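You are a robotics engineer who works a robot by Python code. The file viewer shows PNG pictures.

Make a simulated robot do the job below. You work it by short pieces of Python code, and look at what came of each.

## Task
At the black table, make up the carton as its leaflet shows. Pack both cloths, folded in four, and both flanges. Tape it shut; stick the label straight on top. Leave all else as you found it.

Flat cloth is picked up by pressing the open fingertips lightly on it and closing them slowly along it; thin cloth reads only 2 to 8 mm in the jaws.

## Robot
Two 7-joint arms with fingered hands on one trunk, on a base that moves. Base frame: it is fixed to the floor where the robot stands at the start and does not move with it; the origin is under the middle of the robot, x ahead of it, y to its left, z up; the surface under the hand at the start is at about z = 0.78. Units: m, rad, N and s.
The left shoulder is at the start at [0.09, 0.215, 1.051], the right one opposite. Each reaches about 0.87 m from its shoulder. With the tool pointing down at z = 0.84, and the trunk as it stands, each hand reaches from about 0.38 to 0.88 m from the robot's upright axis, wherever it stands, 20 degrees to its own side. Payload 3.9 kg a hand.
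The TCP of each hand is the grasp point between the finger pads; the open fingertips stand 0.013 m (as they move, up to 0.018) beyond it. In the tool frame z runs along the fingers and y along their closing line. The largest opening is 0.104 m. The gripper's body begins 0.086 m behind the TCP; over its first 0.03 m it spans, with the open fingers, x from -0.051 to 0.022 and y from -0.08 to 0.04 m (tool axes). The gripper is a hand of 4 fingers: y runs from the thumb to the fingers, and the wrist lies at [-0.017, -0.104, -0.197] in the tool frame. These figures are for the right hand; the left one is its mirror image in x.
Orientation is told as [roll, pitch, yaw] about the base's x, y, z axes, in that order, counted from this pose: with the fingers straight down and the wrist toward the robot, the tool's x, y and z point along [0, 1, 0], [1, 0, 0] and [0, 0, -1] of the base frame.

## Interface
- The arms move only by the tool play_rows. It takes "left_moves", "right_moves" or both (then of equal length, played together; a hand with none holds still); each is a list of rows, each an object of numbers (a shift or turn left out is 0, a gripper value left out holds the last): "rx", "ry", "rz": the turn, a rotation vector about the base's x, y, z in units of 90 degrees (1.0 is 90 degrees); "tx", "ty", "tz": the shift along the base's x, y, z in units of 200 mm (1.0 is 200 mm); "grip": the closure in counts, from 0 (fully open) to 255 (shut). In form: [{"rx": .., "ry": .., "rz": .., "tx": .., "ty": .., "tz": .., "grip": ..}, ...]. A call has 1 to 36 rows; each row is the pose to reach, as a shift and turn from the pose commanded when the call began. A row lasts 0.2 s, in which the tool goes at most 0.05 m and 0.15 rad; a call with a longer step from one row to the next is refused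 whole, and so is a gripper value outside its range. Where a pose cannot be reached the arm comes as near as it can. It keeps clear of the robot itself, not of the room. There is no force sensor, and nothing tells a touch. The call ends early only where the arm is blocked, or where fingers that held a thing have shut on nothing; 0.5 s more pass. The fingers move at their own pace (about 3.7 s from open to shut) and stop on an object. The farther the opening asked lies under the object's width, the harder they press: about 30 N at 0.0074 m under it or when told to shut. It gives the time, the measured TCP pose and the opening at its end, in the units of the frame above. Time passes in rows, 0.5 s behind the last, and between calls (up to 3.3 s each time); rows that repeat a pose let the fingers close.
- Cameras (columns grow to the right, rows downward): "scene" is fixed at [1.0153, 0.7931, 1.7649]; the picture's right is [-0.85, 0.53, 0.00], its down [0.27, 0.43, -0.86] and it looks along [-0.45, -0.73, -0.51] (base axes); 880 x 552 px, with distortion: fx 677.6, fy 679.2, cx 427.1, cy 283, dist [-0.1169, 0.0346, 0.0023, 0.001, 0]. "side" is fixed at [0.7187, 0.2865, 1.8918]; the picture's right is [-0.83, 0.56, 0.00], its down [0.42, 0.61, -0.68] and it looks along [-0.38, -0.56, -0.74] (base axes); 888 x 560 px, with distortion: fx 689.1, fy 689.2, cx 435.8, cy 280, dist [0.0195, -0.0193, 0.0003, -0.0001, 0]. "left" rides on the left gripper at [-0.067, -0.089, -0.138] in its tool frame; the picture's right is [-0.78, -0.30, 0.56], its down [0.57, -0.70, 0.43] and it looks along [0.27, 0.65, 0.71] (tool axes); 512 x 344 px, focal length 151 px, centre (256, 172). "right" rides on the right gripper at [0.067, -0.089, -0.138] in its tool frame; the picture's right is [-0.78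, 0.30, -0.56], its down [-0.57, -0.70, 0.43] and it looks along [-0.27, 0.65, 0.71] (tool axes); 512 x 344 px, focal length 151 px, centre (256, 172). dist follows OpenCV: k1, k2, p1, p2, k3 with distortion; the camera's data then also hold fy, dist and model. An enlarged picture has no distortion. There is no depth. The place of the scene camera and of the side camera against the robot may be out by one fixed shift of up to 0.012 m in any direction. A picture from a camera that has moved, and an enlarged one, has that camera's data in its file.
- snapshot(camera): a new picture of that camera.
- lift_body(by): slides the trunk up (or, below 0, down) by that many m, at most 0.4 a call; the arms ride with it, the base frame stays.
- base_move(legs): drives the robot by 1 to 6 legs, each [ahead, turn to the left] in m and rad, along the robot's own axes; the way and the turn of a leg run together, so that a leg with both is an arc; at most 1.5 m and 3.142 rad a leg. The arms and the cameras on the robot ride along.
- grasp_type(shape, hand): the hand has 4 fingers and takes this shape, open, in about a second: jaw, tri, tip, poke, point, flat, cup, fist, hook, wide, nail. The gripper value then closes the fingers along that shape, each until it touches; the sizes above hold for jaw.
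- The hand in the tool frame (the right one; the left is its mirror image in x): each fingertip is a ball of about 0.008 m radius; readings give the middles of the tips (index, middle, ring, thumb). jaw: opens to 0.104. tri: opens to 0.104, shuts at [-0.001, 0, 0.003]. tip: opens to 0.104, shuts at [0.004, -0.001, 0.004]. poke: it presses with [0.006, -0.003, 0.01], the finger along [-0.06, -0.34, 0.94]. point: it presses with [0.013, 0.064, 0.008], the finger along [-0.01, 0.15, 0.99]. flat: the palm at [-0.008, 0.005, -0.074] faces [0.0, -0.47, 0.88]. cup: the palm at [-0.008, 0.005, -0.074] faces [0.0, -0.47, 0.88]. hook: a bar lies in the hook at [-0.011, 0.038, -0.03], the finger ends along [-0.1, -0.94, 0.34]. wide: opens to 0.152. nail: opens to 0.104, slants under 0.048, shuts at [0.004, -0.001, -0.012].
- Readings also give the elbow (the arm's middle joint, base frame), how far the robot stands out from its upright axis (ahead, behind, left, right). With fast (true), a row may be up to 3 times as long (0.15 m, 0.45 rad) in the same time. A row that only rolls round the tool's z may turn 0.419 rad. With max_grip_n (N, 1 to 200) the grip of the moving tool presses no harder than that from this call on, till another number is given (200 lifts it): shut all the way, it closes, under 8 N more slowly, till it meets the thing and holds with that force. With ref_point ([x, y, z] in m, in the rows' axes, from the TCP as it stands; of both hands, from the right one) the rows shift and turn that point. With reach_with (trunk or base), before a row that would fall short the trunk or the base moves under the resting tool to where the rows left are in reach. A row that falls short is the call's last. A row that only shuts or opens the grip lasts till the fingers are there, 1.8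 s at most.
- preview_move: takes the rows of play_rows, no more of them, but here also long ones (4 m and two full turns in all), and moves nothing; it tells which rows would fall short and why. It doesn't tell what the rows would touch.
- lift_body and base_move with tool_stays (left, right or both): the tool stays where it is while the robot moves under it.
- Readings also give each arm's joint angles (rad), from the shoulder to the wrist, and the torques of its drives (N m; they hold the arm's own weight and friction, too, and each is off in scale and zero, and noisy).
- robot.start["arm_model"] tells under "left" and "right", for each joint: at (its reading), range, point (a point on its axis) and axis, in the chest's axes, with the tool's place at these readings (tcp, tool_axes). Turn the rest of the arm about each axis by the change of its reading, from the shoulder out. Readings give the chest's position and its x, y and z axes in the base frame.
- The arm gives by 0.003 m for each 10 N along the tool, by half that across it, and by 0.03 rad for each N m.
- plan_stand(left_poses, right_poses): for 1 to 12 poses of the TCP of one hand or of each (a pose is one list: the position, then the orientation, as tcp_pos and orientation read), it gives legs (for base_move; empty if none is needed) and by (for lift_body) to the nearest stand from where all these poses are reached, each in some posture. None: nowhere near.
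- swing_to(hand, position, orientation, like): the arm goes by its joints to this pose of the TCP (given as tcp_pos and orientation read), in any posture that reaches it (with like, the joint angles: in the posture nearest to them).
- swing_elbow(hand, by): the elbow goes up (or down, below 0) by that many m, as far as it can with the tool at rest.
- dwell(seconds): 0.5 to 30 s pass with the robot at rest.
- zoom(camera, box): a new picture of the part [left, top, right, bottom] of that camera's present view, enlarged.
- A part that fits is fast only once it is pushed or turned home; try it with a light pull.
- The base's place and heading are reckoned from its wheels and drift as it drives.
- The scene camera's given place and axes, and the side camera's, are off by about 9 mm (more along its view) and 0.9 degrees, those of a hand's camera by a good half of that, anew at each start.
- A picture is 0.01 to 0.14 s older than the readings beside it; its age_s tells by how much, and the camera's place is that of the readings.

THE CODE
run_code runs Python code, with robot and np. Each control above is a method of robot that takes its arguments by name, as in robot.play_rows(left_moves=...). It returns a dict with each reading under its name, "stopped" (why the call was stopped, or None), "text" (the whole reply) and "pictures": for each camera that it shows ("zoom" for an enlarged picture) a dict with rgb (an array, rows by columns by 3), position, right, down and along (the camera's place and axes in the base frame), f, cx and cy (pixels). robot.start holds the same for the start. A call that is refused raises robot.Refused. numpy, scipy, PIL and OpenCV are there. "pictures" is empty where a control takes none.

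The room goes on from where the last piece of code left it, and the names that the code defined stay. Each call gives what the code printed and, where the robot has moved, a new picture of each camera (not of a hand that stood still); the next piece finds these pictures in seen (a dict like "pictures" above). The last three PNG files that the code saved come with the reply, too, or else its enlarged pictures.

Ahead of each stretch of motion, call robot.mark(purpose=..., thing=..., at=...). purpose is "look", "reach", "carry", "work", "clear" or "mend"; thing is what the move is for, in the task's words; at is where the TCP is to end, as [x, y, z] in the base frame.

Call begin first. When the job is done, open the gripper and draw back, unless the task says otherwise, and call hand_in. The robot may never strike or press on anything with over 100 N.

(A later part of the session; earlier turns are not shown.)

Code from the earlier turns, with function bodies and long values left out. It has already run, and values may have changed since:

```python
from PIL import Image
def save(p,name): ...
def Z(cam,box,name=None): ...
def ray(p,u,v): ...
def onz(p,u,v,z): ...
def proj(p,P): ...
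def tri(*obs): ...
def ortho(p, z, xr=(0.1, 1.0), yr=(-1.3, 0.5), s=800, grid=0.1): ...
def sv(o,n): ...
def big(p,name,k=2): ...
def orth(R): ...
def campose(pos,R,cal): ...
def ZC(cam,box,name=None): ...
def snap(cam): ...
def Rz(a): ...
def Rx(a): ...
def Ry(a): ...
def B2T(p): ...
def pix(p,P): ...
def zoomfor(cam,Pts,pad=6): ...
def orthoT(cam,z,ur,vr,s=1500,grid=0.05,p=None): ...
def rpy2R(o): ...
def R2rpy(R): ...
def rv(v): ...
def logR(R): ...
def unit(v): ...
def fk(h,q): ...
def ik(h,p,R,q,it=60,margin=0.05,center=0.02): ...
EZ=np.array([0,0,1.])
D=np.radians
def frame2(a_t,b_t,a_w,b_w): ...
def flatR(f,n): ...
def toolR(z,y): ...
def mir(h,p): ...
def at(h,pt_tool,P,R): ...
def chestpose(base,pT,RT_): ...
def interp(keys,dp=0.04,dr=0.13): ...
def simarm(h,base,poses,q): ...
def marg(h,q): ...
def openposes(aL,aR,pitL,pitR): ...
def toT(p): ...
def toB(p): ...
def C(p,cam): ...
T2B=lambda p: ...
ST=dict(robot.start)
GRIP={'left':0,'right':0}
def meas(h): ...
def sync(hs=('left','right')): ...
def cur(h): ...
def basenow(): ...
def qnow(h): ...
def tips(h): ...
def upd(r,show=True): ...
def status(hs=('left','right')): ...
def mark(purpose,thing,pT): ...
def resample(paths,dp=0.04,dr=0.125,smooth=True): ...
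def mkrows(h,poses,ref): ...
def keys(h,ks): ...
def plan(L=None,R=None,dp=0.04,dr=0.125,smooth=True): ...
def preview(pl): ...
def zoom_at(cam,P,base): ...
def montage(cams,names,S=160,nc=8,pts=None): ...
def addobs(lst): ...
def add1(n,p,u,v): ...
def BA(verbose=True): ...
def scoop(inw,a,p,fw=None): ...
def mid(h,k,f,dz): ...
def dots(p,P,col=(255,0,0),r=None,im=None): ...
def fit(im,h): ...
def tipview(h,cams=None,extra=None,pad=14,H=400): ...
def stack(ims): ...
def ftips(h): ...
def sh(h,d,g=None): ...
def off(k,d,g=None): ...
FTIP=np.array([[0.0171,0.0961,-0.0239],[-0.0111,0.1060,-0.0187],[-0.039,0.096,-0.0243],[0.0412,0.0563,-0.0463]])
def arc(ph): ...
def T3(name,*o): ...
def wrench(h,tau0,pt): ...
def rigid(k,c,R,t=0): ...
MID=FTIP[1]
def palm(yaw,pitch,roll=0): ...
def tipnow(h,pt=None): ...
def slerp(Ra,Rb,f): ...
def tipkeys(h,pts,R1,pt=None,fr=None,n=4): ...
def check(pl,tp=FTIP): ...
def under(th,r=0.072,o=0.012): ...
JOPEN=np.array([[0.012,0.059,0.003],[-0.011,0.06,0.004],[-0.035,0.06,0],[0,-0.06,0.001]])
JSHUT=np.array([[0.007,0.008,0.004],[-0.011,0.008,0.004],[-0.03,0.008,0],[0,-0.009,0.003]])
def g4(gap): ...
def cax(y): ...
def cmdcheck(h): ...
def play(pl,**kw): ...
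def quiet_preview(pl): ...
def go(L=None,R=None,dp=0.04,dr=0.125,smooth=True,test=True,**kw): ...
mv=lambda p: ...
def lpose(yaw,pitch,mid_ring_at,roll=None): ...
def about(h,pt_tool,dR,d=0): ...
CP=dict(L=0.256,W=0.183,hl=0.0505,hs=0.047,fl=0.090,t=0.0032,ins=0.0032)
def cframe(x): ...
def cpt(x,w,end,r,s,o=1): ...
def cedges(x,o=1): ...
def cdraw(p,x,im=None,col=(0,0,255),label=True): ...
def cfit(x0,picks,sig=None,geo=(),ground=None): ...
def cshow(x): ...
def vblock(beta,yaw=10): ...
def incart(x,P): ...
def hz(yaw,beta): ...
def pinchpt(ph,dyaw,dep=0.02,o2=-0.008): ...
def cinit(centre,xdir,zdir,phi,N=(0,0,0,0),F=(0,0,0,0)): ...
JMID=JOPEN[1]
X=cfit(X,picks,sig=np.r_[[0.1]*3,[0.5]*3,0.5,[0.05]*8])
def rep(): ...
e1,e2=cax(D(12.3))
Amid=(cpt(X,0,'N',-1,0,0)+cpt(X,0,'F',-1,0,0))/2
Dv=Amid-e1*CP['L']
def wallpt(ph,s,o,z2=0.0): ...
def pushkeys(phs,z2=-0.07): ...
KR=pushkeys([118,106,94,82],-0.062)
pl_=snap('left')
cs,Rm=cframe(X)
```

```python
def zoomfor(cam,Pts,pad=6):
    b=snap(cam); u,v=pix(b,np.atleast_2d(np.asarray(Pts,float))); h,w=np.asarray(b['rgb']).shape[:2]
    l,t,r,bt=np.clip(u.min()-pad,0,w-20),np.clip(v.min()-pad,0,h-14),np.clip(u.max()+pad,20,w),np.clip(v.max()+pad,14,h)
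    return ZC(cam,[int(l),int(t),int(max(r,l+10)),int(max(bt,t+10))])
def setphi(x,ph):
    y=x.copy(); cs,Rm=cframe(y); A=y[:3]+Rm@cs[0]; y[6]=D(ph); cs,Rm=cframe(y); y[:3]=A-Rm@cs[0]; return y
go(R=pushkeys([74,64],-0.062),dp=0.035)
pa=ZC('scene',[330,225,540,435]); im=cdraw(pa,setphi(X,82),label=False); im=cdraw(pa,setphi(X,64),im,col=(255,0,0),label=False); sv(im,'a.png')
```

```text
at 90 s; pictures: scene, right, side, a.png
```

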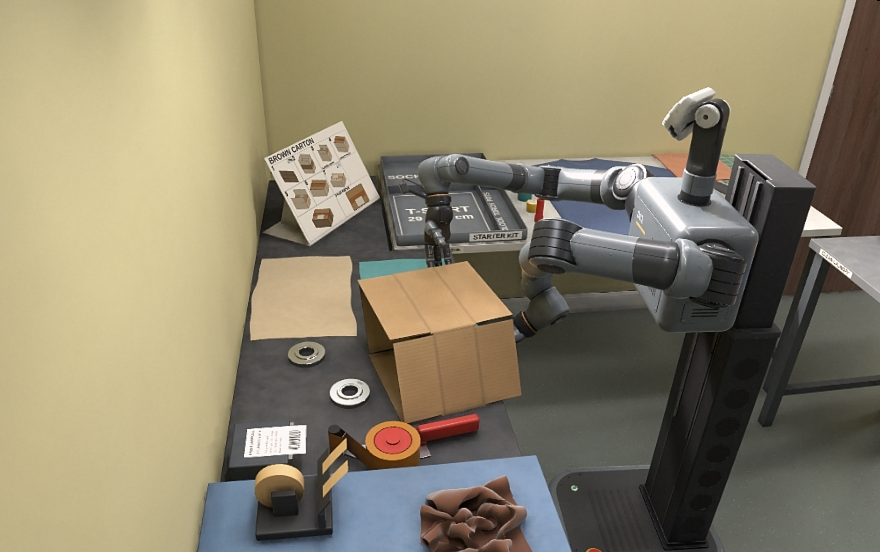

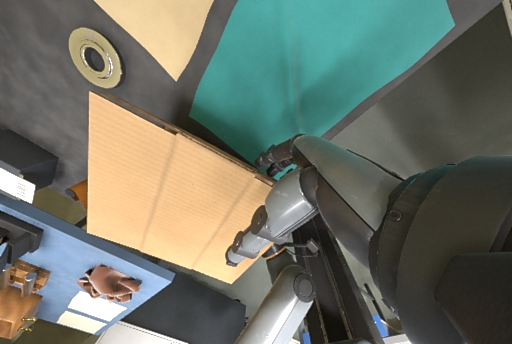

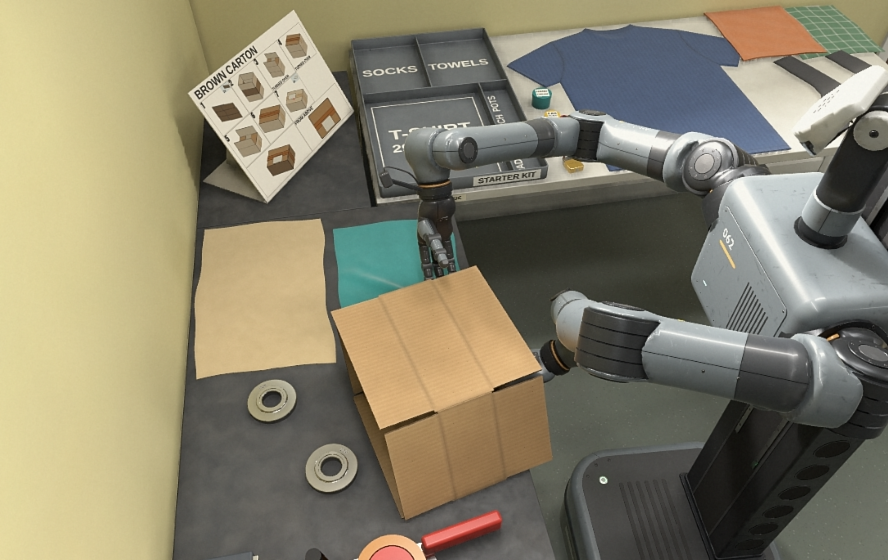

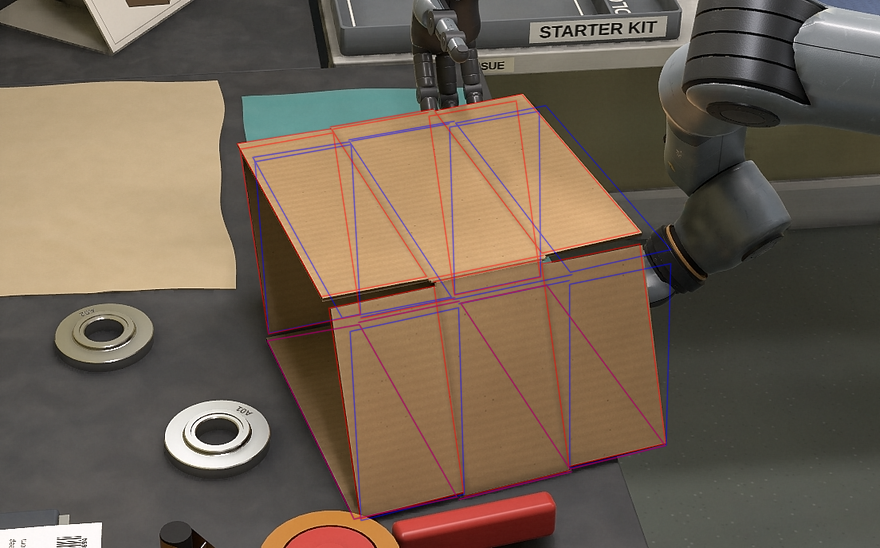

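```python
go(R=[at('right',JMID,wallpt(ph,0.148,0.0105,-0.072),hz(92,22)) for ph in (57,50)],dp=0.035)
pa=ZC('scene',[330,225,540,435]); im=cdraw(pa,setphi(X,64),label=False); im=cdraw(pa,setphi(X,50),im,col=(255,0,0),label=False); sv(im,'a.png')
```

```text
at 91 s; pictures: scene, right, side, a.png
```

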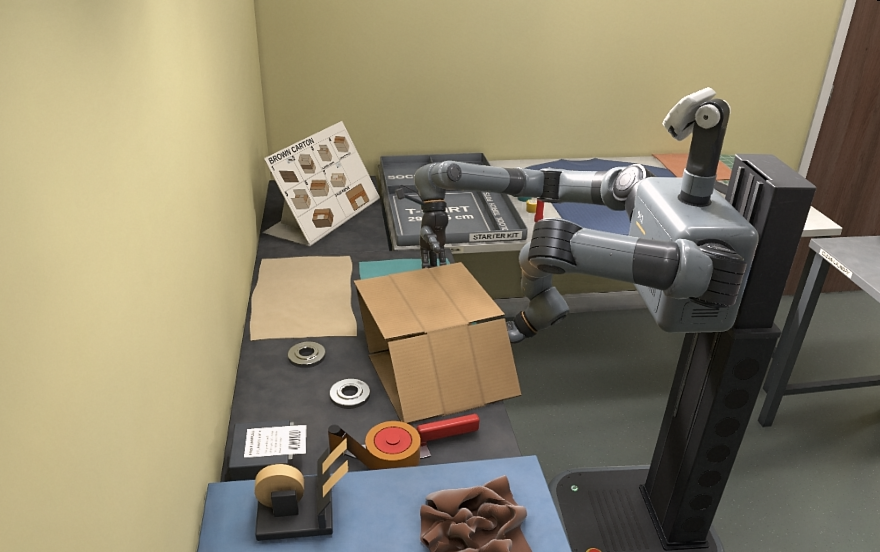

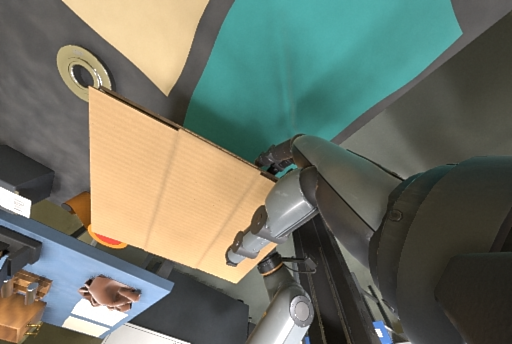

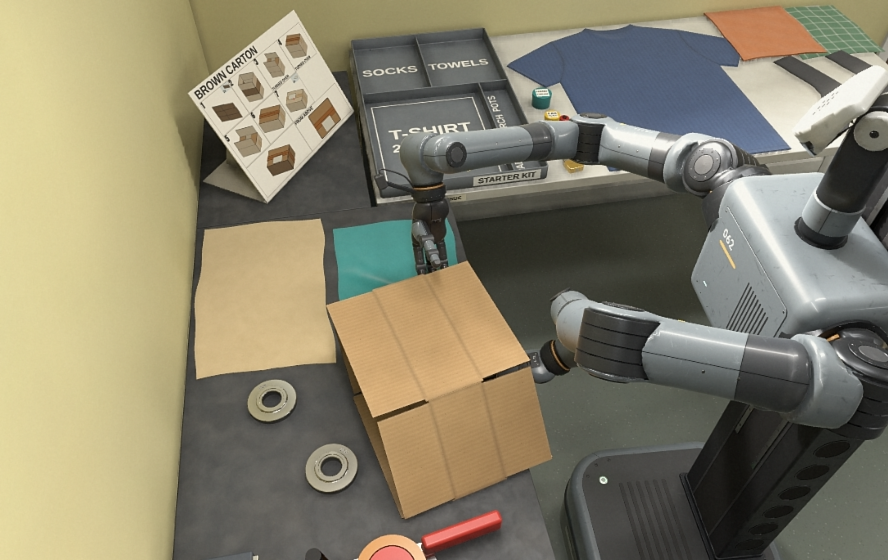

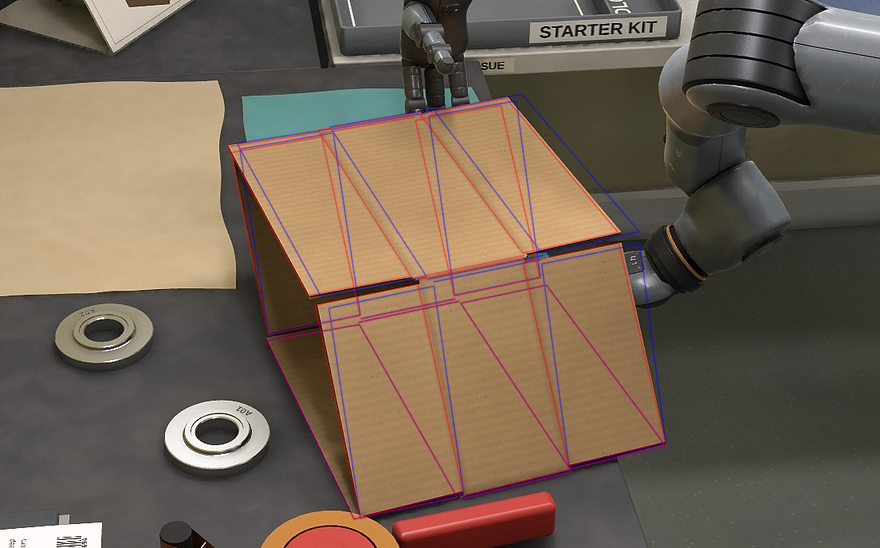

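```python
def jtip(gap,i=1):
    f=1-gap/0.104; return JOPEN[i]+(JSHUT[i]-JOPEN[i])*f
KR=[]
for f in np.linspace(0.125,1,8):
    ph=50+41*f; gap=0.104-0.046*min(1,f*1.15)
    KR.append(at('right',jtip(gap),wallpt(ph,0.148-0.008*f,0.0105,-0.072+0.04*f**2),hz(92+8*f,22+13*f))+(g4(gap),))
mark('work','carton',KR[-1][0]); go(R=KR,dp=0.014); status(['right'])
X=setphi(X,91); X[2]+=0.003
print(incart(X,tips('right')))
pa=ZC('scene',[330,225,540,435]); sv(dots(pa,tips('right'),r=0.007,im=cdraw(pa,X,label=False)),'a.png')
```

```text
t 92.9 base [-0.145 -0.018 -0.091  1.147]
right tcp [ 0.417  -0.1956  0.9574] err [-0.9  1.8  1.4] mm [-0.1 -0.   0. ] gap 0.0861 q [ 0.9   0.92 -0.62  1.73  1.56 -1.72  2.17] tau [16.89, 6.1, 10.08, 2.88, -0.46, 0.44, -0.06]
[[0.2683 0.1338 0.0107]
 [0.2711 0.1304 0.0331]
 [0.2771 0.1261 0.0566]
 [0.2171 0.2086 0.0192]]
at 94 s; pictures: scene, right, side, a.png
```

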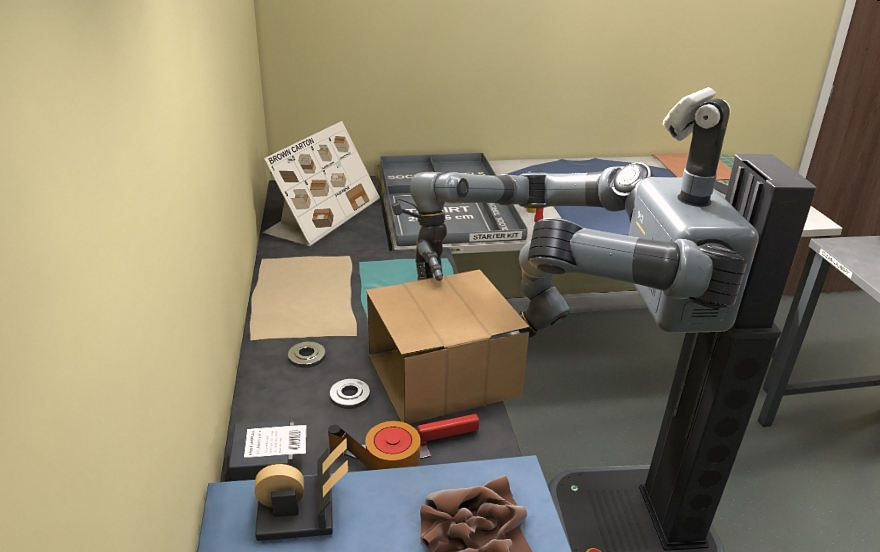

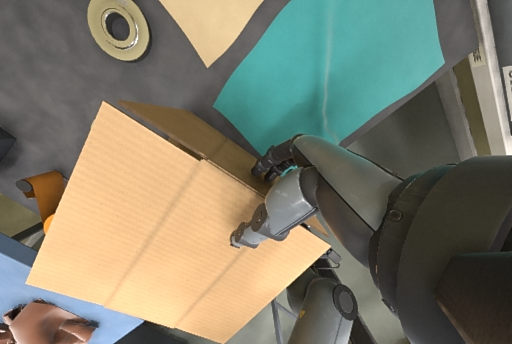

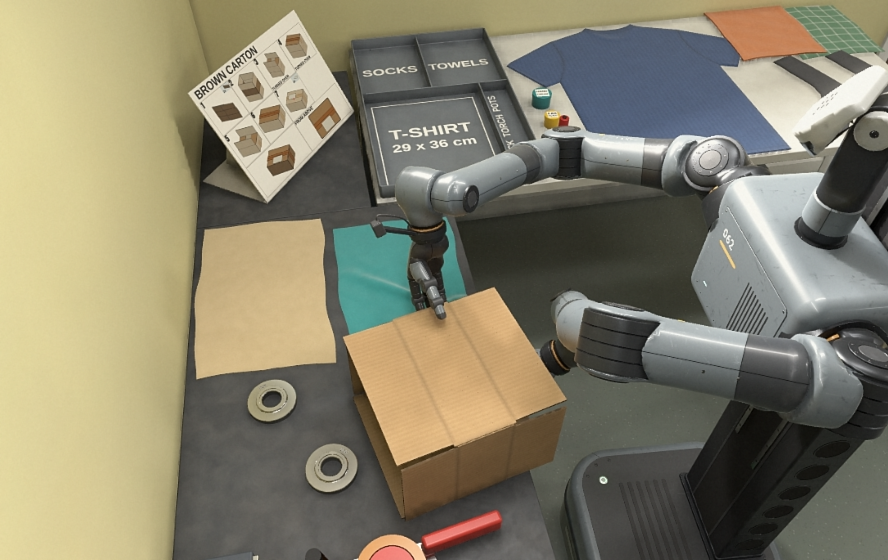

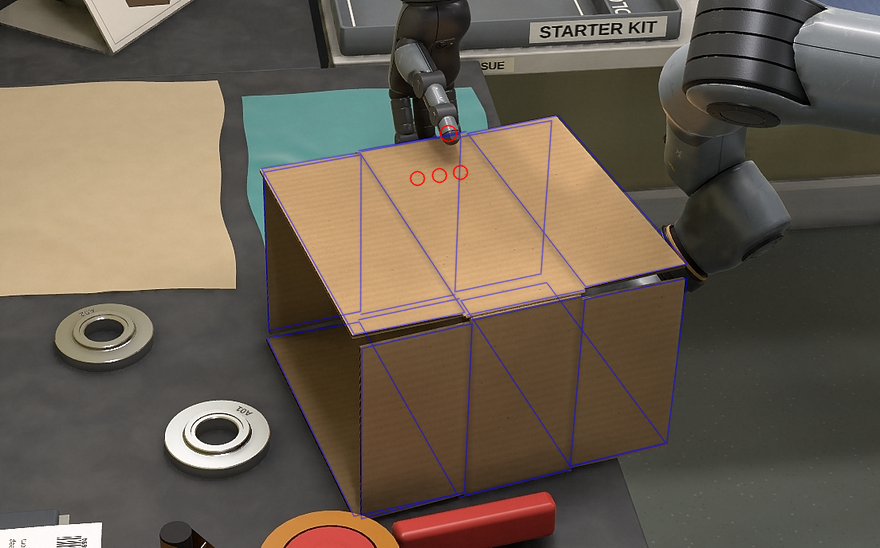

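```python
import inspect, time
status()
names=['go','plan','play','upd','sync','hz','palm','scoop','toolR','flatR','at','tipkeys','wrench','cpt','cax','wallpt','cfit','cdraw','cshow','zoomfor','ZC','snap','sv','big','orthoT','tips','tipnow','jtip','g4','simarm','check','about','rigid','sh','off','incart','setphi','mark','basenow']
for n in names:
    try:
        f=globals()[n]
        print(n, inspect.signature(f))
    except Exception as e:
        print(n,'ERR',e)
print(X)
print(CP)
```

```text
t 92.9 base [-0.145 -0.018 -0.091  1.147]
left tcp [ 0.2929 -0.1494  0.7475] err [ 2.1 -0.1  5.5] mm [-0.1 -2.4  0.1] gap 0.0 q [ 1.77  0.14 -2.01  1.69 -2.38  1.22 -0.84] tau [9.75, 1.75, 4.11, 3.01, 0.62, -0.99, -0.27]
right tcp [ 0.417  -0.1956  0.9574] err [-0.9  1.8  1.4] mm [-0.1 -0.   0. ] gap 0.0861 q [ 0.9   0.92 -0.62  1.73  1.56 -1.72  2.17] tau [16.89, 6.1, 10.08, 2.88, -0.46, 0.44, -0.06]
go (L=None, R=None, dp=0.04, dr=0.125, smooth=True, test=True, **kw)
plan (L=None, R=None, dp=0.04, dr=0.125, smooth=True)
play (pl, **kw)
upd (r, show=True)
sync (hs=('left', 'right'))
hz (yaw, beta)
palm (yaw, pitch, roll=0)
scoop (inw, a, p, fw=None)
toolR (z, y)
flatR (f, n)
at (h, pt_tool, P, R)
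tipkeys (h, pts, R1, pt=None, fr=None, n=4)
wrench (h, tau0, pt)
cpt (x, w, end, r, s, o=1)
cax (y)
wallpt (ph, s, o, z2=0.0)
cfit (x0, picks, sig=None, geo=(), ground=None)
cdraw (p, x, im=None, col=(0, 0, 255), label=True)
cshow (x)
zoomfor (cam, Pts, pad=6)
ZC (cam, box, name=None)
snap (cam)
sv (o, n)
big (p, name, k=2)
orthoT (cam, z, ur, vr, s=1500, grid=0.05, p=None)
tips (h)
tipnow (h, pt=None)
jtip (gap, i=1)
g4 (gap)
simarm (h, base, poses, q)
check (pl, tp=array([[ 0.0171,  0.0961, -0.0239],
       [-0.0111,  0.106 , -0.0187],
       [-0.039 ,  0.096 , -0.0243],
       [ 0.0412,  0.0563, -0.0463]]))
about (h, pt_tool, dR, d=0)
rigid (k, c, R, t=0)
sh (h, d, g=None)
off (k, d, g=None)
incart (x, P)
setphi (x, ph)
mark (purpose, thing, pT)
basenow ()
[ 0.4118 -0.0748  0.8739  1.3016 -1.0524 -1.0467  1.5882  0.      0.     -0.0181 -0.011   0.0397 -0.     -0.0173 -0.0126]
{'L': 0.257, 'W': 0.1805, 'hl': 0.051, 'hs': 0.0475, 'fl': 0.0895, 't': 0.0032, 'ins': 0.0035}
at 94 s; pictures: none, as the robot has not moved
```

```python
ps=snap('scene'); pd=snap('side'); pl_=snap('left'); pr_=snap('right')
sv(ps,'a_scene'); sv(pd,'a_side')
from PIL import Image
im=np.hstack([pl_['rgb'],pr_['rgb']])
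Image.fromarray(im).resize((im.shape[1]*3//2,im.shape[0]*3//2)).save('a_hands.png')
import dis
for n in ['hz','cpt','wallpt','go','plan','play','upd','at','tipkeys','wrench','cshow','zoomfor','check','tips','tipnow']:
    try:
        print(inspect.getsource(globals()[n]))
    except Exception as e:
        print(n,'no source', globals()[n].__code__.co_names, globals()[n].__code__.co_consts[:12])
```

```text
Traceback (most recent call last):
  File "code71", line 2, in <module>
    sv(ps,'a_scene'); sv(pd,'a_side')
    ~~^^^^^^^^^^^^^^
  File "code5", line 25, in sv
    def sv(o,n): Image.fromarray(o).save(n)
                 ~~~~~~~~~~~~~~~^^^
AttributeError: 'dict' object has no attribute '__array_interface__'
at 97 s; pictures: none, as the robot has not moved
```

```python
print(ps.keys())
sv(ps['rgb'],'a_scene.png'); sv(pd['rgb'],'a_side.png')
from PIL import Image
im=np.hstack([pl_['rgb'],pr_['rgb']])
Image.fromarray(im).resize((im.shape[1]*3//2,im.shape[0]*3//2)).save('a_hands.png')
```

```text
dict_keys(['position', 'right', 'down', 'along', 'f', 'cx', 'cy', 'fy', 'dist', 'model', 'age_s', 'rgb', 'raw', 'cam'])
at 97 s; pictures: a_scene.png, a_side.png, a_hands.png
```

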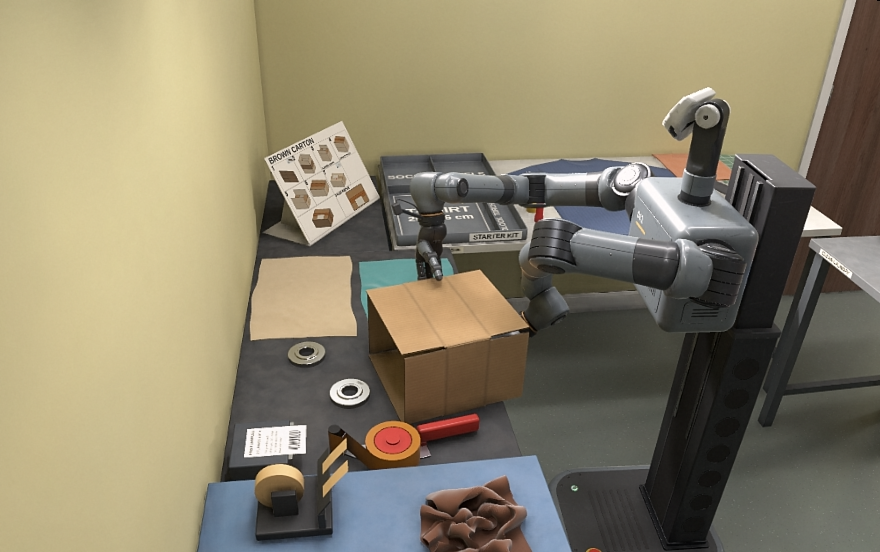

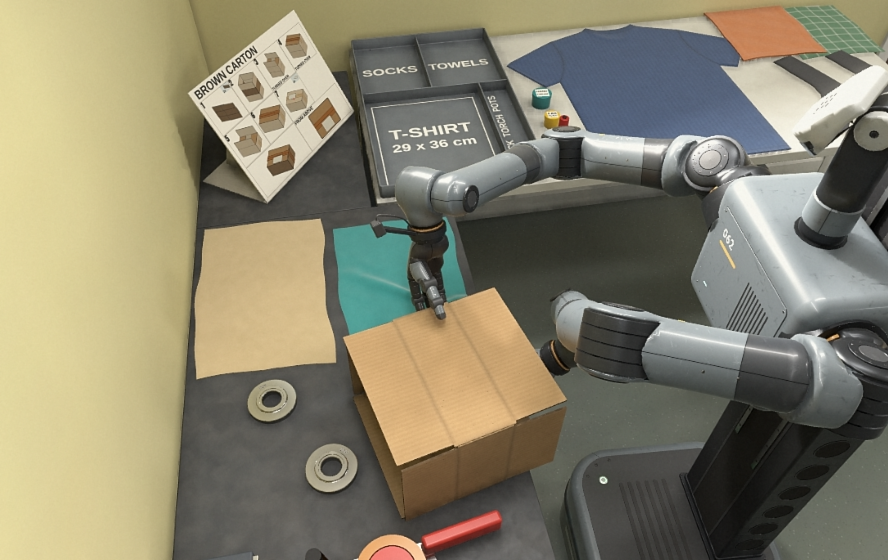

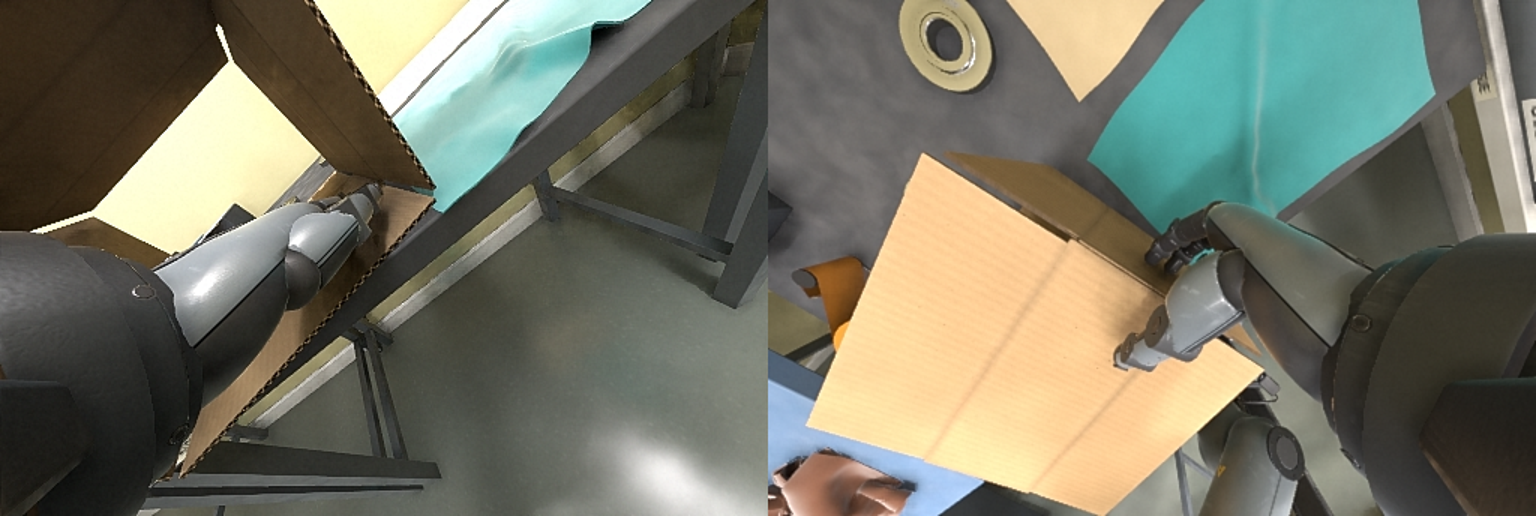

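```python
print(FTIP,MID,JOPEN,JSHUT,JMID,sep='\n')
print('e1',e1,'e2',e2,'Dv',Dv,'Amid',Amid)
print(tips('left')); print(tips('right'))
print(cur('left'),cur('right'))
am=robot.start['arm_model']
for h in am:
    try: print(h,[j['range'] for j in am[h]['joints']])
    except Exception as e: print(h, am[h])
```

```text
[[ 0.0171  0.0961 -0.0239]
 [-0.0111  0.106  -0.0187]
 [-0.039   0.096  -0.0243]
 [ 0.0412  0.0563 -0.0463]]
[-0.0111  0.106  -0.0187]
[[ 0.012  0.059  0.003]
 [-0.011  0.06   0.004]
 [-0.035  0.06   0.   ]
 [ 0.    -0.06   0.001]]
[[ 0.007  0.008  0.004]
 [-0.011  0.008  0.004]
 [-0.03   0.008  0.   ]
 [ 0.    -0.009  0.003]]
[-0.011  0.06   0.004]
e1 [-0.213  0.977  0.   ] e2 [0.977 0.213 0.   ] Dv [ 0.4397 -0.2022  0.7832] Amid [0.385  0.0489 0.7832]
[[ 0.3799 -0.1767  0.7924]
 [ 0.3939 -0.1499  0.7878]
 [ 0.3874 -0.1217  0.7901]
 [ 0.3331 -0.1955  0.8038]]
[[ 0.4314 -0.2151  0.9179]
 [ 0.41   -0.2227  0.9146]
 [ 0.3884 -0.2335  0.9103]
 [ 0.412  -0.1666  0.9925]]
(array([ 0.2909, -0.1493,  0.742 ]), array([[ 0.1219,  0.98  ,  0.1571],
       [ 0.9925, -0.1203, -0.0193],
       [ 0.    ,  0.1583, -0.9874]])) (array([ 0.4179, -0.1973,  0.956 ]), array([[ 0.9848,  0.0996, -0.1422],
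       [ 0.1736, -0.5649,  0.8067],
       [-0.    , -0.8192, -0.5736]]))
left {'at': [1.8668, 0.57404, -1.24721, 1.22819, -1.82701, 1.45159, -2.07712], 'range': [[-1.15192, 2.96706], [-0.40143, 2.56563], [-2.56563, 2.56563], [0.03491, 2.51327], [-2.86234, 2.86234], [-2.00713, 2.00713], [-3.00197, 3.00197]], 'point': [[0.0699, 0.1537, 0.0001], [0.0895, 0.2154, 0.0254], [0.1694, 0.2306, 0.0556], [0.3603, 0.2368, 0.1289], [0.434, 0.157, 0.16], [0.496, -0.0742, 0.1751], [0.5293, -0.0747, 0.1313]], 'axis': [[0.0, -0.9554, -0.2954], [-0.2919, -0.2825, 0.9138], [-0.9208, -0.1756, -0.3484], [0.359, -0.032, -0.9328], [-0.4531, 0.8678, -0.2042], [0.6983, 0.4878, 0.5238], [-0.6041, 0.0091, 0.7969]], 'slides': [False, False, False, False, False, False, False], 'tcp': [0.601, -0.0931, -0.021], 'tool_axes': [[0.0029, 1.0, -0.0092], [1.0, -0.0029, 0.0029], [0.0028, -0.0092, -1.0]]}
right {'at': [-0.44262, 1.10532, 0.94283, 2.3253, 1.38754, -1.56573, 0.27559], 'range': [[-1.15192, 2.96706], [-0.40143, 2.56563], [-2.56563, 2.56563], [0.03491, 2.51327], [-2.86234, 2.86234], [-2.00713, 2.00713], [-3.00197, 3.00197]], 'point': [[0.0699, -0.1534, 0.0001], [0.0611, -0.2223, 0.002], [0.0353, -0.2981, -0.0314], [-0.0015, -0.4885, -0.0965], [0.0922, -0.4876, -0.0332], [0.2843, -0.4848, 0.1103], [0.3174, -0.4849, 0.0665]], 'axis': [[0.0, -0.9553, 0.2957], [-0.9037, 0.1266, 0.409], [-0.2967, -0.874, -0.385], [-0.55, -0.1732, 0.817], [0.772, 0.2678, 0.5765], [0.2131, -0.9635, 0.1622], [0.6027, -0.001, -0.798]], 'slides': [False, False, False, False, False, False, False], 'tcp': [0.389, -0.4681, -0.0861], 'tool_axes': [[0.0042, 1.0, 0.0019], [1.0, -0.0042, 0.0011], [0.0011, 0.0019, -1.0]]}
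at 97 s; pictures: none, as the robot has not moved
```

```python
for h in ('left','right'):
    r=simarm(h,basenow(),[cur(h)],qnow(h)); print(h); print(r[-1][3])
print({k:v for k,v in ST.items() if k!='text' and k!='arm_model'})
```

```text
left
[[-0.0617  0.1289  1.1467]
 [-0.036   0.1892  1.17  ]
 [ 0.0462  0.164   1.1818]
 [ 0.2344  0.0841  1.1889]
 [ 0.2382 -0.0012  1.1149]
 [ 0.1597 -0.1162  0.9196]
 [ 0.1991 -0.1211  0.8814]]
right
[[-0.0897 -0.1769  1.1467]
 [-0.0796 -0.2452  1.1545]
 [-0.0301 -0.312   1.1296]
 [ 0.1097 -0.4525  1.0792]
 [ 0.209  -0.4042  1.1033]
 [ 0.4188 -0.2998  1.1542]
 [ 0.4159 -0.2832  1.102 ]]
{'stopped': None, 't': 92.9, 'left_tcp_pos': [0.207, -0.2571, 0.7475], 'left_orientation': [0.004, -0.201, -0.525], 'left_finger_gap': 0.0, 'left_shape': 'flat', 'left_fingertips': [[-0.0166, 0.0968, -0.0262], [0.0117, 0.1063, -0.0194], [0.0389, 0.0971, -0.0235], [-0.0408, 0.0558, -0.0463]], 'left_joint angles': [1.772, 0.136, -2.007, 1.689, -2.384, 1.218, -0.843], 'left_joint torques': [9.75, 1.75, 4.11, 3.01, 0.62, -0.99, -0.27], 'left_elbow': [0.2431, -0.0229, 1.1901], 'right_tcp_pos': [0.3029, -0.3484, 0.9574], 'right_orientation': [0.0, 0.958, -1.8], 'right_finger_gap': 0.0861, 'right_shape': 'jaw', 'right_fingertips': [[0.0107, 0.0448, 0.0049], [-0.0116, 0.0497, 0.0038], [-0.0348, 0.0572, 0.0006], [0.0001, -0.0456, 0.0038]], 'right_joint angles': [0.901, 0.915, -0.621, 1.73, 1.557, -1.723, 2.173], 'right_joint torques': [16.89, 6.1, 10.08, 2.88, -0.46, 0.44, -0.06], 'right_elbow': [-0.0781, -0.461, 1.071], 'trunk travel left (down, up)': [-0.599, 0.341], 'robot x, y, heading': [-0.1429, 0.0374, -0.496], 'stands out': [0.68, 0.24, 0.29, 0.48], 'chest position': [-0.1441, 0.0364, 1.1466], 'chest axes': [[0.8793, -0.4763, 0.001], [0.4763, 0.8793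, -0.0002], [-0.0008, 0.0007, 1.0]], 'pictures': {'scene': {'position': array([1.0153, 0.7931, 1.7649]), 'right': array([-0.8499,  0.527 ,  0.    ]), 'down': array([ 0.2685,  0.433 , -0.8605]), 'along': array([-0.4534, -0.7313, -0.5095]), 'f': 677.6, 'cx': 427.1, 'cy': 283.0, 'fy': 679.2, 'dist': array([-0.1169,  0.0346,  0.0023,  0.001 ,  0.    ]), 'model': 'radial', 'age_s': 0.093, 'rgb': array([[[183, 173, 131],
        [181, 171, 129],
        [181, 169, 128],
        ...,
        [ 13,   0,   0],
        [  6,   0,   0],
        [  6,   0,   0]],

       [[182, 171, 130],
        [183, 172, 131],
        [182, 170, 130],
        ...,
        [ 84,  66,  55],
        [ 82,  67,  57],
        [ 81,  67,  57]],

       [[184, 172, 131],
        [183, 172, 131],
        [183, 171, 130],
        ...,
        [ 82,  62,  50],
        [ 80,  60,  48],
        [ 79,  60,  49]],

       ...,

       [[188, 174, 133],
        [189, 176, 134],
        [191, 177, 135],
        ...,
        [117, 118, 108],
        [116, 118, 107],
        [115, 118, 107]],

       [[189, 176, 134],
        [190, 177, 135],
        [189, 176, 133],
        ...,
        [116, 118, 107],
        [116, 118, 108],
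        [117, 119, 108]],

       [[189, 176, 134],
        [189, 176, 134],
        [188, 176, 132],
        ...,
        [116, 118, 107],
        [116, 119, 108],
        [116, 118, 107]]], shape=(552, 880, 3), dtype=uint8)}, 'right': {'position': array([ 0.3002, -0.4015,  1.077 ]), 'right': array([ 0.2928, -0.7792,  0.5541]), 'down': array([-0.7038, -0.5679, -0.4268]), 'along': array([ 0.6473, -0.265 , -0.7147]), 'f': 151.2, 'cx': 256.0, 'cy': 172.0, 'age_s': 0.034, 'rgb': array([[[ 73,  71,  70],
        [ 72,  70,  71],
        [ 72,  71,  72],
        ...,
        [219, 207, 159],
        [220, 208, 159],
        [219, 207, 159]],

       [[ 73,  72,  71],
        [ 71,  70,  71],
        [ 71,  69,  70],
        ...,
        [220, 207, 159],
        [221, 208, 159],
        [219, 206, 158]],

       [[ 72,  72,  72],
        [ 72,  70,  72],
        [ 71,  69,  71],
        ...,
        [220, 207, 160],
        [221, 207, 160],
        [221, 207, 160]],

       ...,

       [[209, 166, 119],
        [210, 167, 119],
        [211, 168, 120],
        ...,
        [ 52,  45,  33],
        [ 52,  46,  34],
        [ 54,  47,  35]],

       [[210, 168, 120],
        [211, 168, 120],
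        [212, 169, 121],
        ...,
        [ 53,  45,  33],
        [ 52,  45,  33],
        [ 53,  45,  33]],

       [[213, 170, 122],
        [212, 169, 121],
        [214, 171, 122],
        ...,
        [ 57,  49,  37],
        [ 56,  48,  35],
        [ 57,  49,  36]]], shape=(344, 512, 3), dtype=uint8)}, 'left': {'position': array([ 0.5112, -0.1592,  1.1431]), 'right': array([-0.2977, -0.779 , -0.5518]), 'down': array([-0.6988,  0.5716, -0.4301]), 'along': array([ 0.6505,  0.2577, -0.7145]), 'f': 151.2, 'cx': 256.0, 'cy': 172.0, 'age_s': 0.033, 'rgb': array([[[234, 222, 172],
        [239, 225, 175],
        [234, 221, 171],
        ...,
        [212, 200, 152],
        [210, 199, 150],
        [207, 198, 148]],

       [[236, 224, 174],
        [236, 224, 174],
        [233, 223, 172],
        ...,
        [211, 197, 150],
        [210, 198, 151],
        [207, 197, 148]],

       [[234, 223, 174],
        [233, 222, 172],
        [232, 223, 172],
        ...,
        [210, 197, 151],
        [210, 198, 151],
        [208, 195, 148]],

       ...,

       [[ 42,  39,  40],
        [ 33,  31,  31],
        [ 32,  31,  32],
        ...,
        [214, 174, 123],
        [218, 177, 126],
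        [219, 178, 127]],

       [[ 44,  40,  42],
        [ 32,  30,  30],
        [ 34,  33,  34],
        ...,
        [213, 174, 122],
        [219, 177, 126],
        [220, 179, 127]],

       [[ 44,  42,  44],
        [ 32,  31,  32],
        [ 38,  37,  38],
        ...,
        [212, 172, 121],
        [215, 174, 122],
        [219, 179, 127]]], shape=(344, 512, 3), dtype=uint8)}, 'side': {'position': array([0.7187, 0.2865, 1.8918]), 'right': array([-0.8265,  0.5629,  0.    ]), 'down': array([ 0.4153,  0.6097, -0.6751]), 'along': array([-0.3801, -0.558 , -0.7377]), 'f': 689.1, 'cx': 435.8, 'cy': 280.0, 'fy': 689.2, 'dist': array([ 0.0195, -0.0193,  0.0003, -0.0001,  0.    ]), 'model': 'radial', 'age_s': 0.112, 'rgb': array([[[223, 213, 158],
        [225, 214, 158],
        [223, 212, 157],
        ...,
        [159, 151, 108],
        [160, 150, 108],
        [159, 149, 107]],

       [[226, 215, 158],
        [225, 214, 159],
        [225, 215, 160],
        ...,
        [156, 147, 105],
        [158, 148, 107],
        [159, 149, 108]],

       [[224, 214, 158],
        [224, 213, 157],
        [225, 214, 158],
        ...,
        [157, 147, 105],
        [156, 146, 105],
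        [158, 149, 108]],

       ...,

       [[230, 217, 163],
        [230, 218, 162],
        [229, 218, 161],
        ...,
        [119, 122, 109],
        [119, 122, 109],
        [120, 123, 109]],

       [[232, 219, 163],
        [230, 217, 162],
        [229, 218, 161],
        ...,
        [119, 122, 108],
        [120, 123, 110],
        [119, 122, 109]],

       [[231, 218, 163],
        [229, 216, 160],
        [229, 217, 159],
        ...,
        [120, 123, 108],
        [122, 125, 111],
        [120, 124, 110]]], shape=(560, 888, 3), dtype=uint8)}}, "left joints allow a turn about the tool's z of": [2.443, -1.745], "right joints allow a turn about the tool's z of": [1.222, -3.491], 'left hand out of reach, approached as far as the arm can': "row 5 (row 5: the arm would meet the robot's body; short by 0.024 m and 0.0 rad)"}
at 97 s; pictures: none, as the robot has not moved
```

```python
upd(robot.dwell(seconds=0.5)); ST.pop('pictures',None)
status(); print(tips('right'))
Pc=np.array([cpt(X,w,e,1,s) for w in range(4) for e in 'NF' for s in (0,1)])
zs=zoomfor('scene',Pc,pad=12); zd=zoomfor('side',Pc,pad=12)
a=dots(zs,tips('right'),r=0.008,im=cdraw(zs,X)); b=dots(zd,tips('right'),r=0.008,im=cdraw(zd,X))
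sv(a,'b_scene.png'); sv(b,'b_side.png'); print(a.shape,b.shape)
```

```text
t 99.3 base [-0.145 -0.018 -0.091  1.147]
left tcp [ 0.2932 -0.1495  0.7474] err [ 2.3 -0.2  5.4] mm [-0.1 -2.4  0.1] gap 0.0 q [ 1.77  0.14 -2.01  1.69 -2.38  1.22 -0.84] tau [9.95, 1.88, 4.5, 3.27, 0.76, -1.17, -0.44]
right tcp [ 0.4172 -0.1958  0.9573] err [-0.6  1.5  1.3] mm [ 0.  -0.1  0.1] gap 0.0823 q [ 0.9   0.92 -0.62  1.73  1.56 -1.72  2.17] tau [17.36, 5.78, 9.94, 2.62, -0.41, 0.31, -0.04]
[[ 0.432  -0.2147  0.9189]
 [ 0.4108 -0.2221  0.916 ]
 [ 0.3887 -0.2337  0.9101]
 [ 0.413  -0.1672  0.9904]]
(548, 880, 3) (562, 888, 3)
at 101 s; pictures: scene, side, b_scene.png, b_side.png
```

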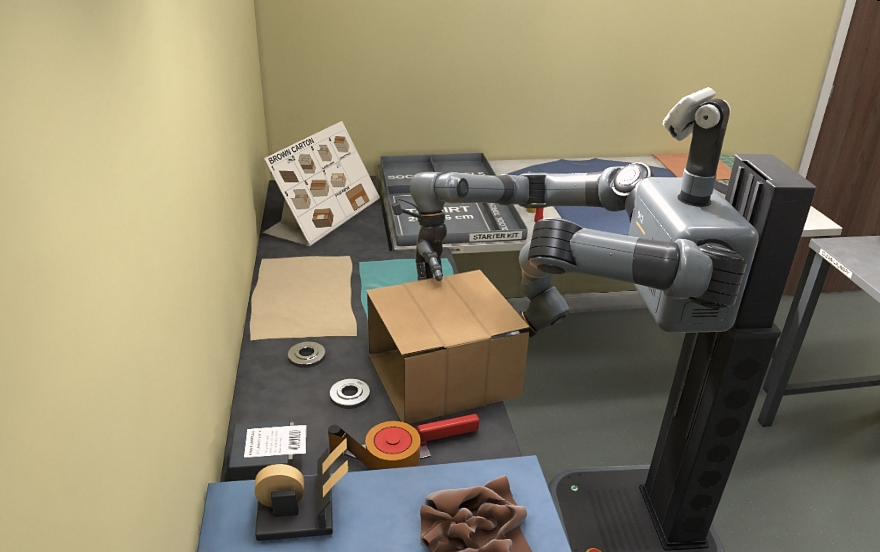

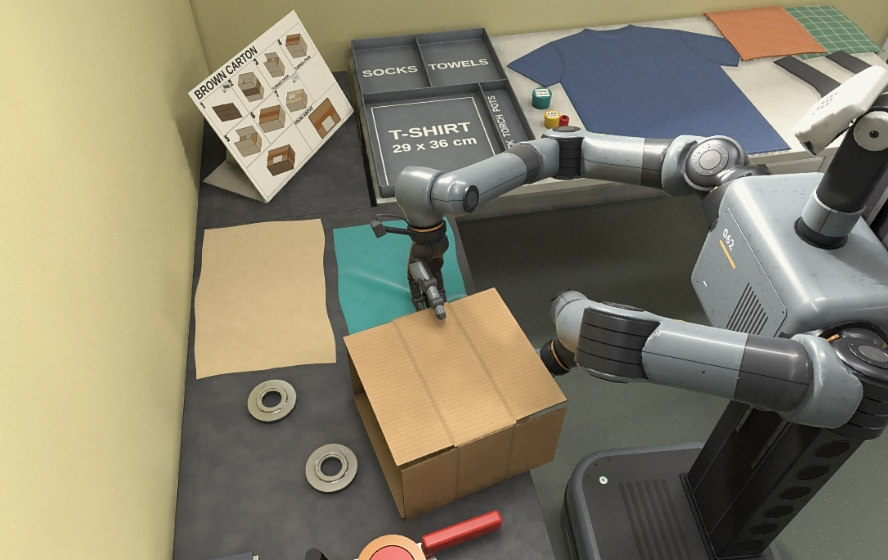

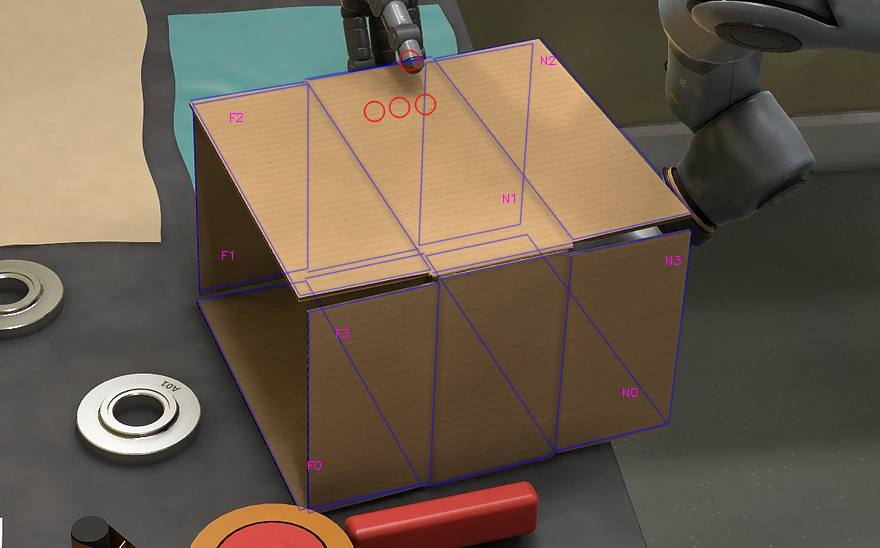

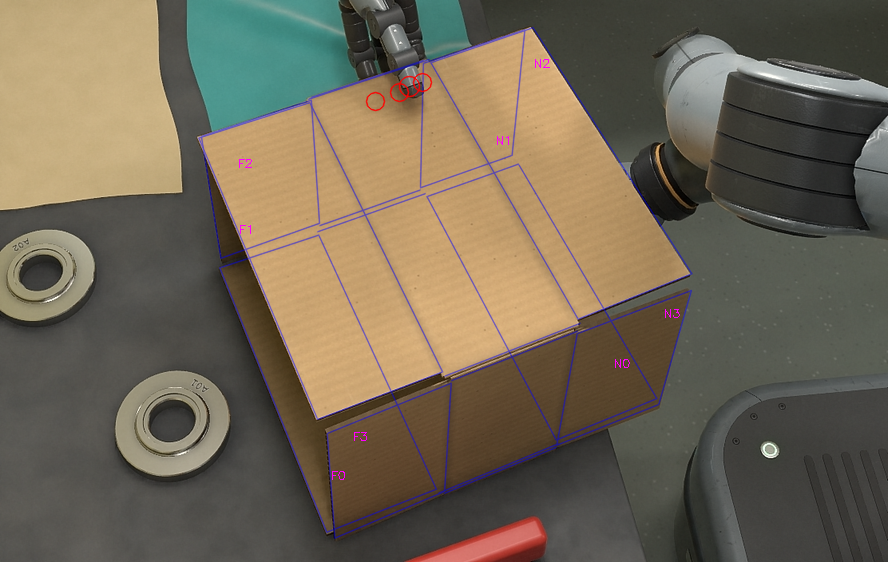

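```python
def seg(a,b,r,n=4):
    a=np.array(a,float); b=np.array(b,float); r=np.broadcast_to(np.array(r,float),(2,))
    return [np.r_[a+(b-a)*t,r[0]+(r[1]-r[0])*t] for t in np.linspace(0,1,n)]
KN=np.array([[0.011,0.008,-0.088],[-0.011,0.012,-0.086],[-0.033,0.008,-0.090]])
def handsph(shape='jaw',gap=0.104):
    """rough spheres of the right hand in the tool frame: x,y,z,r ; names"""
    S=[];N=[]
    def add(l,n): S.extend(l); N.extend([n]*len(l))
    add(seg([-0.017,-0.104,-0.197],[-0.015,-0.06,-0.145],0.04,3),'base')
    add(seg([-0.015,-0.05,-0.13],[-0.013,-0.005,-0.098],[0.034,0.03],3),'palm')
    add([np.r_[0.067,-0.089,-0.138,0.018],np.r_[0.063,-0.1,-0.15,0.025]],'cam')
    for i in range(3):
        if shape=='flat': add(seg(KN[i],FTIP[i],[0.013,0.008],7),'f%d'%i)
        else:
            t=jtip(gap,i) if shape=='jaw' else np.array([JOPEN[i][0],0.008+gap/2,-0.013])
            d=t-KN[i]; L=np.linalg.norm(d); b=np.sqrt(max(0.059**2-(L/2)**2,0.0))
            m=(t+KN[i])/2+unit(np.cross(d,[1,0,0]))*b*0.8
            add(seg(KN[i],m,[0.013,0.011],4)+seg(m,t,[0.011,0.008],5)[1:],'f%d'%i)
    tb=np.array([0.0,-0.035,-0.095])
    if shape=='flat': add(seg(tb,FTIP[3],[0.016,0.008],6),'th')
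    else:
        t=jtip(gap,3) if shape=='jaw' else np.array([0,-0.008-gap/2,-0.013]); m=(t+tb)/2+np.array([0,-0.012-0.015*(1-min(gap,0.104)/0.104),0])
        add(seg(tb,m,[0.016,0.012],4)+seg(m,t,[0.012,0.008],5)[1:],'th')
    return np.array(S),N
def panels(x):
    """12 boxes: name, centre, axes(rows), half sizes"""
    out=[]
    for w in range(4):
        for nm,f in (('W',lambda r,s,o:cpt(x,w,'N' if r else 'F',-1,s,o)),('N',lambda r,s,o:cpt(x,w,'N',r,s,o)),('F',lambda r,s,o:cpt(x,w,'F',r,s,o))):
            a=f(0,0,0); A=np.array([f(1,0,0)-a,f(0,1,0)-a,f(0,0,1)-a]); n=np.linalg.norm(A,axis=1)
            out.append((nm+str(w),a+A.sum(0)/2,A/n[:,None],n/2))
    return out
def abox(n,lo,hi): lo=np.array(lo,float); hi=np.array(hi,float); return (n,(lo+hi)/2,np.eye(3),(hi-lo)/2)
ROOM=[abox('table',[0.294,-0.72,0.6],[0.885,0.245,0.78]),abox('wall',[0.885,-2,0],[1.2,2,2]),abox('blue',[0.30,0.27,0.6],[0.885,1.2,0.863]),
      abox('disp',[0.62,0.33,0.86],[0.8,0.45,0.96]),abox('white',[-1,-1.3,0.6],[0.45,-0.69,0.83]),abox('leaf',[0.47,-1.0,0.78],[0.85,-0.75,1.0]),abox('lab',[0.745,0.115,0.78],[0.87,0.235,0.856])]
GUNB=[abox('gunroll',[0.495,0.115,0.78],[0.68,0.23,0.84]),abox('gunhandle',[0.36,0.098,0.78],[0.5,0.145,0.828])]
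def sdb(P,b):
    q=np.abs((P-b[1])@b[2].T)-b[3]; return np.linalg.norm(np.maximum(q,0),axis=-1)+np.minimum(q.max(-1),0)
def sphT(h,p,R,shape,gap,P=None):
    S,N=handsph(shape,gap); C_=mir(h,S[:,:3])@R.T+p; r=S[:,3]
    if P is not None:
        A=np.array(seg(P[3],P[4],0.05,3)+seg(P[4],P[5],[0.045,0.04],6)+seg(P[5],P[6],0.042,2)+seg(P[2],P[3],0.055,4)); C_=np.vstack([C_,A[:,:3]]); r=np.r_[r,A[:,3]]; N=N+['arm']*len(A)
    return C_,r,N
def clear(pl,boxes,shape={'left':'jaw','right':'jaw'},thr=0.02,gaps=None,q0=None,base=None,every=1):
    base=basenow() if base is None else base; sp={}
    for h in ('left','right'):
        rows=pl[h] if h in pl else [cur(h)+(GRIP[h],)]*len(next(iter(pl.values())))
        res=simarm(h,base,[x[:2] for x in rows],qnow(h) if q0 is None or h not in q0 else q0[h])
        sp[h]=[sphT(h,x[0],x[1],shape[h],(0.104*(1-x[2]/255) if gaps is None or h not in gaps else gaps[h]),r[3]) for x,r in zip(rows,res)]
        if h in pl: print(h,'rows',len(rows),'ikerr %.4f'%max(r[1] for r in res),'qend',np.round(res[-1][0],2),'elbow',res[-1][3][3],'wrist',res[-1][3][6])
    for i in range(0,len(sp['left']),every):
        line=[]
        for h in pl:
            C_,r,N=sp[h][i]
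            for b in (boxes(i) if callable(boxes) else boxes):
                d=sdb(C_,b)-r; j=d.argmin()
                if d[j]<thr: line.append('%s.%s-%s %.0f'%(h[0],N[j],b[0],d[j]*1000))
        a,b=sp['left'][i],sp['right'][i]; d=np.linalg.norm(a[0][:,None]-b[0][None],axis=2)-a[1][:,None]-b[1][None]; j=np.unravel_index(d.argmin(),d.shape)
        if d[j]<thr+0.01: line.append('L.%s-R.%s %.0f'%(a[2][j[0]],b[2][j[1]],d[j]*1000))
        if line: print(i,' | '.join(line))
def drawhand(p,h,shape,gap,im=None):
    P=simarm(h,basenow(),[meas(h)],qnow(h))[0][3]; C_,r,N=sphT(h,*meas(h),shape,gap,P)
    im=np.ascontiguousarray(np.asarray(p['rgb']).astype('uint8')) if im is None else im
    for c,rr in zip(C_,r): im=dots(p,c,r=rr,im=im,col=(0,255,0))
    return im
C_,r,N=sphT('right',*meas('right'),'jaw',0.082)
zs=zoomfor('scene',C_,pad=25); zd=zoomfor('side',C_,pad=25)
sv(np.hstack([fit(drawhand(zs,'right','jaw',0.082),600),fit(drawhand(zd,'right','jaw',0.082),600)]),'c_model.png')
```

```text
at 105 s; pictures: c_model.png
```

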